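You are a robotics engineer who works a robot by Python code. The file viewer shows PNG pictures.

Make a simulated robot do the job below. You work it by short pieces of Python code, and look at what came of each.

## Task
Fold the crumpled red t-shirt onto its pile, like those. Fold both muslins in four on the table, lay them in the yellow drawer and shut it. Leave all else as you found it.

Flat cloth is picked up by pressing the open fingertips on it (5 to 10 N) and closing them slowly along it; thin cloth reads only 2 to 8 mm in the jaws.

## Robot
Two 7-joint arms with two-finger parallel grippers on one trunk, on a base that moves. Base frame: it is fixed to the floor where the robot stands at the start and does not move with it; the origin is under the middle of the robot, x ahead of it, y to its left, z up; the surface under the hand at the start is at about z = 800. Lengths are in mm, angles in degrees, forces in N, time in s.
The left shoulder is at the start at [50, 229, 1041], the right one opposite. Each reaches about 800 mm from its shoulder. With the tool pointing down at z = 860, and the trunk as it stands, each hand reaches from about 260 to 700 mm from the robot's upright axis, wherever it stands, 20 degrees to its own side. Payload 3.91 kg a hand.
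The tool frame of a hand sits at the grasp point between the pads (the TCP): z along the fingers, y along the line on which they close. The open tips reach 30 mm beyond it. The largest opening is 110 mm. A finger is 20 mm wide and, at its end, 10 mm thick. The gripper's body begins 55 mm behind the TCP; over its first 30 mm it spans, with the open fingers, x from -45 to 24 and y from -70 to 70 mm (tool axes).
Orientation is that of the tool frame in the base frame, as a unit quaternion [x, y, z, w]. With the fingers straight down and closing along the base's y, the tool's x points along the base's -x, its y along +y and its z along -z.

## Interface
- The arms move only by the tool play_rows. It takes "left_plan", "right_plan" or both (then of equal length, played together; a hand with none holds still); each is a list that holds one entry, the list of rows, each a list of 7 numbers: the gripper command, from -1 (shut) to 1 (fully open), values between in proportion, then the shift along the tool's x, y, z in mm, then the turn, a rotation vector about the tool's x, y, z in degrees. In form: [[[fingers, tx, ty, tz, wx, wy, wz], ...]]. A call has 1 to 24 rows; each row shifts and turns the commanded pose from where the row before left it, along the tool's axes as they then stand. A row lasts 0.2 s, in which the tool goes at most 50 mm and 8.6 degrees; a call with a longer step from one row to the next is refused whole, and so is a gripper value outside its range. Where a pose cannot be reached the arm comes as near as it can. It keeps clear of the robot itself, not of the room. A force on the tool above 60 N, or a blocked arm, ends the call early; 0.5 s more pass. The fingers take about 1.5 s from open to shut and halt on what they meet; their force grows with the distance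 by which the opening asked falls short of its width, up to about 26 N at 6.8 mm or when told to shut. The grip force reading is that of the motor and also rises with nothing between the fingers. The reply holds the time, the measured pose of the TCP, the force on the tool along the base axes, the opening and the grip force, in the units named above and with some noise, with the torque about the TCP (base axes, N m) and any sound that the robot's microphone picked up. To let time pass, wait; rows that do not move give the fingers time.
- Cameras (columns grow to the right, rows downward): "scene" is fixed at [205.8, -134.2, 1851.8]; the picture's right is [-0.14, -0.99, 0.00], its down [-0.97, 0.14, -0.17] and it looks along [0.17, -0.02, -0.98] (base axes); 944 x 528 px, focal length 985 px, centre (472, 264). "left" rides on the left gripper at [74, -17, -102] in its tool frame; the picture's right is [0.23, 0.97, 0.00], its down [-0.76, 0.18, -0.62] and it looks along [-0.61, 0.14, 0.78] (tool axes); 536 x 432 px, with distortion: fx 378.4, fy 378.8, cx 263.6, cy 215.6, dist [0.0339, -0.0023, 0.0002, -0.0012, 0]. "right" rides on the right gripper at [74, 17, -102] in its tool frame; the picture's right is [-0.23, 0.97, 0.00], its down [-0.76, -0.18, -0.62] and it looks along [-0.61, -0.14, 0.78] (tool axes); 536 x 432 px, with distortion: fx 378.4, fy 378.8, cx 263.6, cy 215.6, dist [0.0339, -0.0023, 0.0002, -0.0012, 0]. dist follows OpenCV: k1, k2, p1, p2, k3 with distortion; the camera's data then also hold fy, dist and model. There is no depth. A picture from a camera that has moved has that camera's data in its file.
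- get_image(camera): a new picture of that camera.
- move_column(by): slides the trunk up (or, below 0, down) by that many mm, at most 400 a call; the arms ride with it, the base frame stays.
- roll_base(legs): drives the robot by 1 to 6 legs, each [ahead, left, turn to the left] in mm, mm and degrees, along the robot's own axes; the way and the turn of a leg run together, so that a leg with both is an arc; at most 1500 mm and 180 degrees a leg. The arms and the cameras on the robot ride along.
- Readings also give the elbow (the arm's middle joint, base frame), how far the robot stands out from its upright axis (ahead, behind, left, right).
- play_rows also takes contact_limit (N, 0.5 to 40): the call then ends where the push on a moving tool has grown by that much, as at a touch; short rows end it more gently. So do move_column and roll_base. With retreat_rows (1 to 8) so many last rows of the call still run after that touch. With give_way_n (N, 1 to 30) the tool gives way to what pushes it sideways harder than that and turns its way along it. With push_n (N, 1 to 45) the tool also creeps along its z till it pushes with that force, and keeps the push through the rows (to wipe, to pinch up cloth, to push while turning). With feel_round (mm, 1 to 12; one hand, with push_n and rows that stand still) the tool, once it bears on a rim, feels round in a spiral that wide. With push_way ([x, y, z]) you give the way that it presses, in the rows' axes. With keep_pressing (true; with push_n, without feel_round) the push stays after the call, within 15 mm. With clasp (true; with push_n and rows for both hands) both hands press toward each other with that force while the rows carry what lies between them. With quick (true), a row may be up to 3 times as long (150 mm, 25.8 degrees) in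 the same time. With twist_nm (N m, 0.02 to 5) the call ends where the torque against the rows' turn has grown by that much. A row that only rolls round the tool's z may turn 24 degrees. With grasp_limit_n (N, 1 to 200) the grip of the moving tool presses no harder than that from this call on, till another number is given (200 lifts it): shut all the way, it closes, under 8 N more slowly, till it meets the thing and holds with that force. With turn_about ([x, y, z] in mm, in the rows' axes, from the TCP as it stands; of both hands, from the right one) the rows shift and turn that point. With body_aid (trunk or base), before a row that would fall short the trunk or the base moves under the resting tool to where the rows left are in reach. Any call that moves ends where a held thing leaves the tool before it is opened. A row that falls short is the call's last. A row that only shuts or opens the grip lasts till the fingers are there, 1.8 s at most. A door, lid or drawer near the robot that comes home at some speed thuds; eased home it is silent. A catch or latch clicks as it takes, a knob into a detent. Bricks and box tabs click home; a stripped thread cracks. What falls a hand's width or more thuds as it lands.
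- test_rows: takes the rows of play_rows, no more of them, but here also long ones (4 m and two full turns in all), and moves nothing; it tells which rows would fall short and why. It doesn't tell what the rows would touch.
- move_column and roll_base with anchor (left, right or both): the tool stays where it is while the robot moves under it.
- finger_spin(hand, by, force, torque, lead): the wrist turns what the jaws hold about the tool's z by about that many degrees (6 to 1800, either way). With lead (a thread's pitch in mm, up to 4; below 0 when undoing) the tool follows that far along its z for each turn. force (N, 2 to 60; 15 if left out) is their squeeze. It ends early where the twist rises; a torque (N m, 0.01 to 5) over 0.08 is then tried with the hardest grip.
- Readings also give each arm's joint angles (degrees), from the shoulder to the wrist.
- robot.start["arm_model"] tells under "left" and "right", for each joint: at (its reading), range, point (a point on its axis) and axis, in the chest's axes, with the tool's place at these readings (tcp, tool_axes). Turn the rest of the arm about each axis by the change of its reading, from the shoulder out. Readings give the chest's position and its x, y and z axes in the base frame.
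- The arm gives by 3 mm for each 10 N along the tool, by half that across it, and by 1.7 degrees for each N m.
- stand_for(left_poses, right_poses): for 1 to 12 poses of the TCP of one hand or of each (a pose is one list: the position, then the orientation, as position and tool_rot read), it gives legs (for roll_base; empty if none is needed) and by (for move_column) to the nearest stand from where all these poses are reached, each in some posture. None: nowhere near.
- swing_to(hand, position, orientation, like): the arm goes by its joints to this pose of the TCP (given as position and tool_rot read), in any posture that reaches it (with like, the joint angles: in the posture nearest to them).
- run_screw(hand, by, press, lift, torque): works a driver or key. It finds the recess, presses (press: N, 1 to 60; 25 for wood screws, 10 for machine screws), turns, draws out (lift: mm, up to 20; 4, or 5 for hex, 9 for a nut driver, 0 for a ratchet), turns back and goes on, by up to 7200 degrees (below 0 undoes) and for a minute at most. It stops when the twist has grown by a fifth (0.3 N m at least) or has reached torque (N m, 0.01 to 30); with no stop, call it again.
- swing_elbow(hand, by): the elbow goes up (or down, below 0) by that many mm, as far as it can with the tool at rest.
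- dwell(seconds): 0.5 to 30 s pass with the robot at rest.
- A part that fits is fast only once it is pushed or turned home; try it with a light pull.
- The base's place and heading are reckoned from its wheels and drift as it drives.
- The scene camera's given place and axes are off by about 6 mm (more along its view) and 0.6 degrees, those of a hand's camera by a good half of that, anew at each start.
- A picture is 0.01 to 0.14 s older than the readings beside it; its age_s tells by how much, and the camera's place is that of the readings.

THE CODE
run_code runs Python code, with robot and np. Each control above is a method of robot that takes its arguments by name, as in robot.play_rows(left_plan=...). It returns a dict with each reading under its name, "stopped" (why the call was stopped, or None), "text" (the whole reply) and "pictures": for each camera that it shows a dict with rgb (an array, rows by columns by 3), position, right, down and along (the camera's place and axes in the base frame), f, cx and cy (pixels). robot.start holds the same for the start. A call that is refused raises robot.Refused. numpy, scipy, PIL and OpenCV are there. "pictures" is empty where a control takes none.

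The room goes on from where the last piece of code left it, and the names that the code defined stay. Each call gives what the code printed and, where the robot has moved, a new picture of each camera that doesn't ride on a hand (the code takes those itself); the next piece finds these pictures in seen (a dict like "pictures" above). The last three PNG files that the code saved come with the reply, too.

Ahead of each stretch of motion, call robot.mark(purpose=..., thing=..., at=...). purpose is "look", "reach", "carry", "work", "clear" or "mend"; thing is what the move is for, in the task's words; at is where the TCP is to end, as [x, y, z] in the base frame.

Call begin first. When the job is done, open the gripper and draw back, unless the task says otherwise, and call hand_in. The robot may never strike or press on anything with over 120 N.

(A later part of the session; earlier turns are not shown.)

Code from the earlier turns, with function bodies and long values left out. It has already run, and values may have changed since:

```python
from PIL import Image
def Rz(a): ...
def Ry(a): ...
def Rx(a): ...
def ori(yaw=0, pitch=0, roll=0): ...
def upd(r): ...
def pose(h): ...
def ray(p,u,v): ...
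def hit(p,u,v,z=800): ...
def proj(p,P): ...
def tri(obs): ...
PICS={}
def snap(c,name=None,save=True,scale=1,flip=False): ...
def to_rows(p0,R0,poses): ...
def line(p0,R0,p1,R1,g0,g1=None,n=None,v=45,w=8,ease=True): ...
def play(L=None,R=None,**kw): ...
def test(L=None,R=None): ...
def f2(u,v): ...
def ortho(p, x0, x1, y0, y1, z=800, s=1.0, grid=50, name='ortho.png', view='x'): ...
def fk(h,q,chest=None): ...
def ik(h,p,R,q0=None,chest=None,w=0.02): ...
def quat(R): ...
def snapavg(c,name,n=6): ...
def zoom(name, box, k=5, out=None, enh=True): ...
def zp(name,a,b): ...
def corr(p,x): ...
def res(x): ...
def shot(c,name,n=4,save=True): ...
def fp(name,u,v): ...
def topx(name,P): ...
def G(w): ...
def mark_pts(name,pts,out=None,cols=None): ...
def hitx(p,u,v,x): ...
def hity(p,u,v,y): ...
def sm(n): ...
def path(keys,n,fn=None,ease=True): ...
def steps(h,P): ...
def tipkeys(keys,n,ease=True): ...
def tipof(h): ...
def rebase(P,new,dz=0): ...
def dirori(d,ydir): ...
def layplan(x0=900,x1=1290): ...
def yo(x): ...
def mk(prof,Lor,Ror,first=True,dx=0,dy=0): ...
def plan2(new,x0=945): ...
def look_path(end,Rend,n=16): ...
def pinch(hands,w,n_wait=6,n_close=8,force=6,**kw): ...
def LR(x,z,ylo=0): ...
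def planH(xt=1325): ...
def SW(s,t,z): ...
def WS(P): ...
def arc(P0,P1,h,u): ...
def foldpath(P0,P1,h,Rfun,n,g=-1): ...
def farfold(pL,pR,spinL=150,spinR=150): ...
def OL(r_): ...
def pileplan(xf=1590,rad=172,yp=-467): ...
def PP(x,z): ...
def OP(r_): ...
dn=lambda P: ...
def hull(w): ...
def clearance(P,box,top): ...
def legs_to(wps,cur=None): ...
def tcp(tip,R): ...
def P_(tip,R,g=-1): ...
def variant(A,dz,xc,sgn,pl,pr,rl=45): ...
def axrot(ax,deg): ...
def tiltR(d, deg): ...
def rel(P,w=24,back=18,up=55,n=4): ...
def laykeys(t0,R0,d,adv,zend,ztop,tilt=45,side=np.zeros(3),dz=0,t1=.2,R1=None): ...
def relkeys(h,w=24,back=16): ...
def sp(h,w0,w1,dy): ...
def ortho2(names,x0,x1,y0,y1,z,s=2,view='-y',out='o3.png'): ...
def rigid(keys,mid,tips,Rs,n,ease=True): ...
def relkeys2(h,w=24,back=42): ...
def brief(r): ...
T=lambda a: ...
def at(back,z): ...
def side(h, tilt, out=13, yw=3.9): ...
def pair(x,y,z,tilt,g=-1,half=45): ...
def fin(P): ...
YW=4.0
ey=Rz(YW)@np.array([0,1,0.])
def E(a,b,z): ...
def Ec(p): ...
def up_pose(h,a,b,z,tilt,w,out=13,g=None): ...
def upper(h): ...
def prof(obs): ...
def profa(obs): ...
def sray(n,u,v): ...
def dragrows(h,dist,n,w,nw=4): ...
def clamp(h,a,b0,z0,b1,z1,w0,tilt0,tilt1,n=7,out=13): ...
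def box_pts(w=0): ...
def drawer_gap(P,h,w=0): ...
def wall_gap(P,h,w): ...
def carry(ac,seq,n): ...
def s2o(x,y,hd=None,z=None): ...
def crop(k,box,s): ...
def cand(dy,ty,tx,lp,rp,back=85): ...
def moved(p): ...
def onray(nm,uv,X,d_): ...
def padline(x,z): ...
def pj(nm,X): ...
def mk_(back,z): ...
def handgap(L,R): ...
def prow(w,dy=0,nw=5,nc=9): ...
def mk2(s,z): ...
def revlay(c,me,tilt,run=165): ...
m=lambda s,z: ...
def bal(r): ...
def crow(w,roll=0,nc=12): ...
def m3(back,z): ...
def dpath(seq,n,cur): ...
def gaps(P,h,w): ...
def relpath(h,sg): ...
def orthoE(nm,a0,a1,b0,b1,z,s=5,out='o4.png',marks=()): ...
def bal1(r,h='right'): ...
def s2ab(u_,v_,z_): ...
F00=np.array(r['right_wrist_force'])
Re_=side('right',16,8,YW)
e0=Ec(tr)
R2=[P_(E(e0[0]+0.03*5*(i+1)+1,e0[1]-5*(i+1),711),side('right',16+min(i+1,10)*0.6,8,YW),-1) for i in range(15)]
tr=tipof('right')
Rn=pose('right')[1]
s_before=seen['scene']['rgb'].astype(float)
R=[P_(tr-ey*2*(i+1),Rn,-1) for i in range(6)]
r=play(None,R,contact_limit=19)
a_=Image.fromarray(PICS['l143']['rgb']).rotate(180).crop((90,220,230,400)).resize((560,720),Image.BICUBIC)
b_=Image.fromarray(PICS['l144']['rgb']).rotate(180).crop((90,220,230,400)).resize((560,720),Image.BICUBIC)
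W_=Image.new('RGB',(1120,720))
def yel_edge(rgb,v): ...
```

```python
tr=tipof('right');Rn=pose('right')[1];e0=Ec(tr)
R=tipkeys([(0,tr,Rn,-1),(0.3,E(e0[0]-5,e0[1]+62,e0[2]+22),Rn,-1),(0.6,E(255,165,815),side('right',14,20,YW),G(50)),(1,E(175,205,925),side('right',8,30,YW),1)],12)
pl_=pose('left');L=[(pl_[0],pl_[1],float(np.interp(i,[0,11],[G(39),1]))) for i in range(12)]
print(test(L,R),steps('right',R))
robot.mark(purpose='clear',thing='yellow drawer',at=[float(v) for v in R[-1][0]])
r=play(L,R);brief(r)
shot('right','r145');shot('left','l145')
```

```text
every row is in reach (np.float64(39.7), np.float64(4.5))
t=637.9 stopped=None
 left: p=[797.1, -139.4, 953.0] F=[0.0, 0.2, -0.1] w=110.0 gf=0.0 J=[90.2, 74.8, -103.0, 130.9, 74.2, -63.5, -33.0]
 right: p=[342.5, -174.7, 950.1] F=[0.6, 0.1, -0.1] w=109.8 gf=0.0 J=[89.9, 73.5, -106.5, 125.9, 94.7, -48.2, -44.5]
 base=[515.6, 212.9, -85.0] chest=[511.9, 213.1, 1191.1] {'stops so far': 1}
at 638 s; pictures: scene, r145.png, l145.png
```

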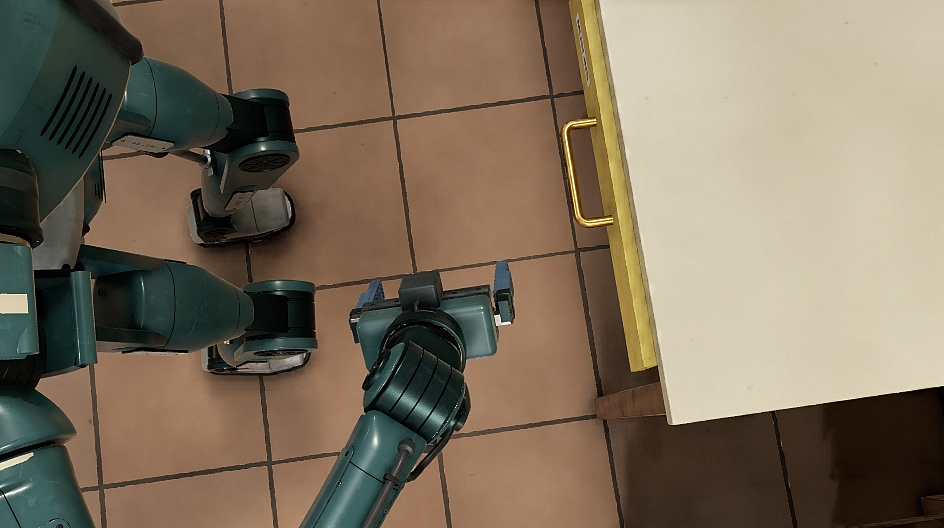

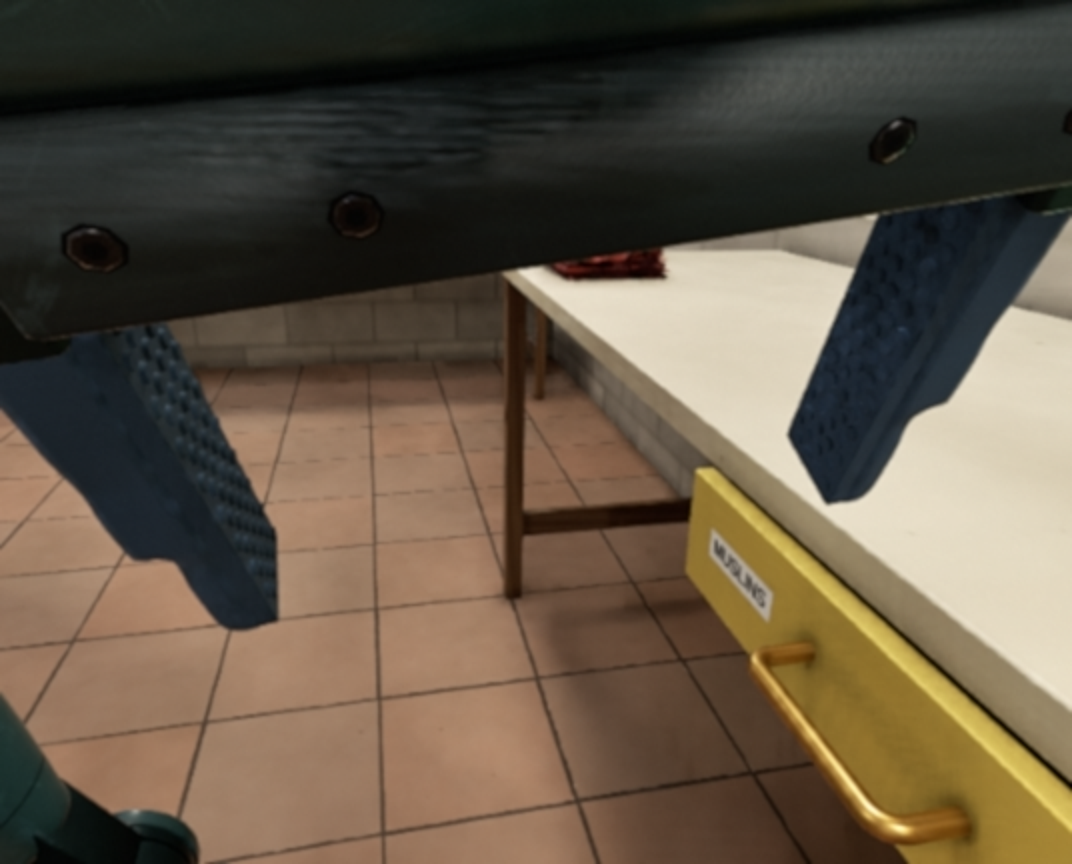

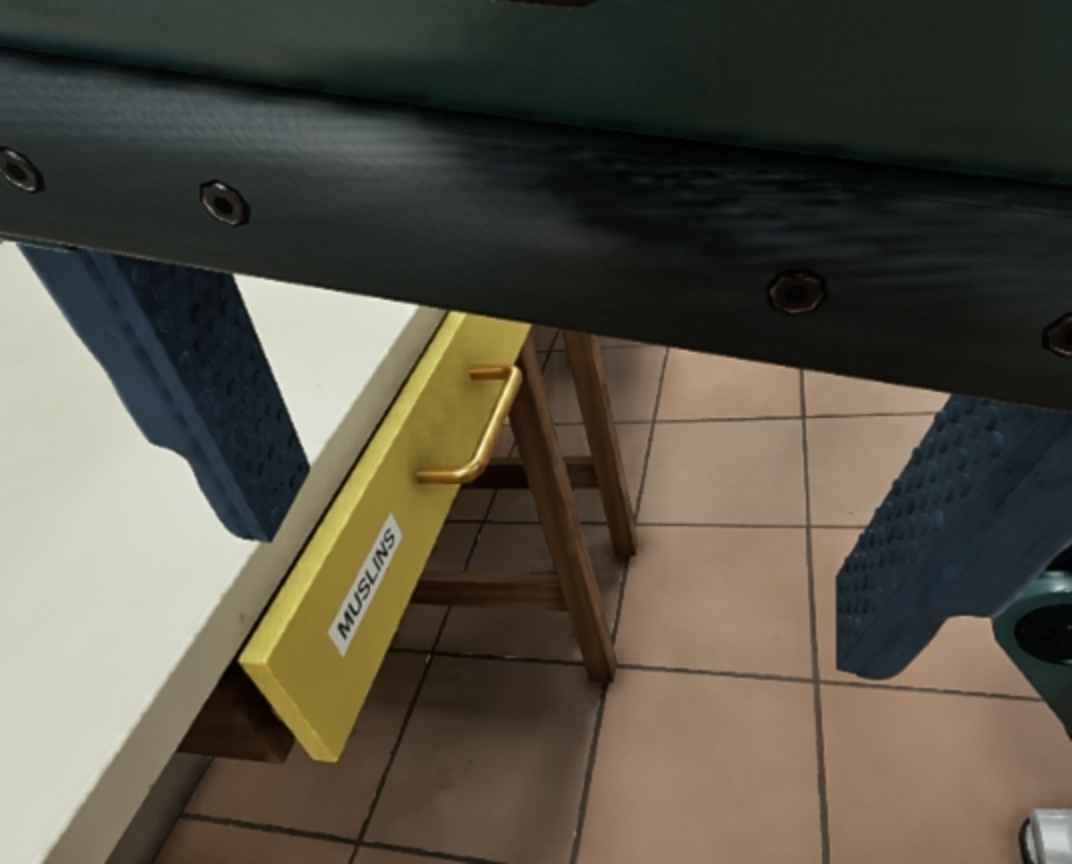

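Request:
hand_in()

```text
Handed in.
```

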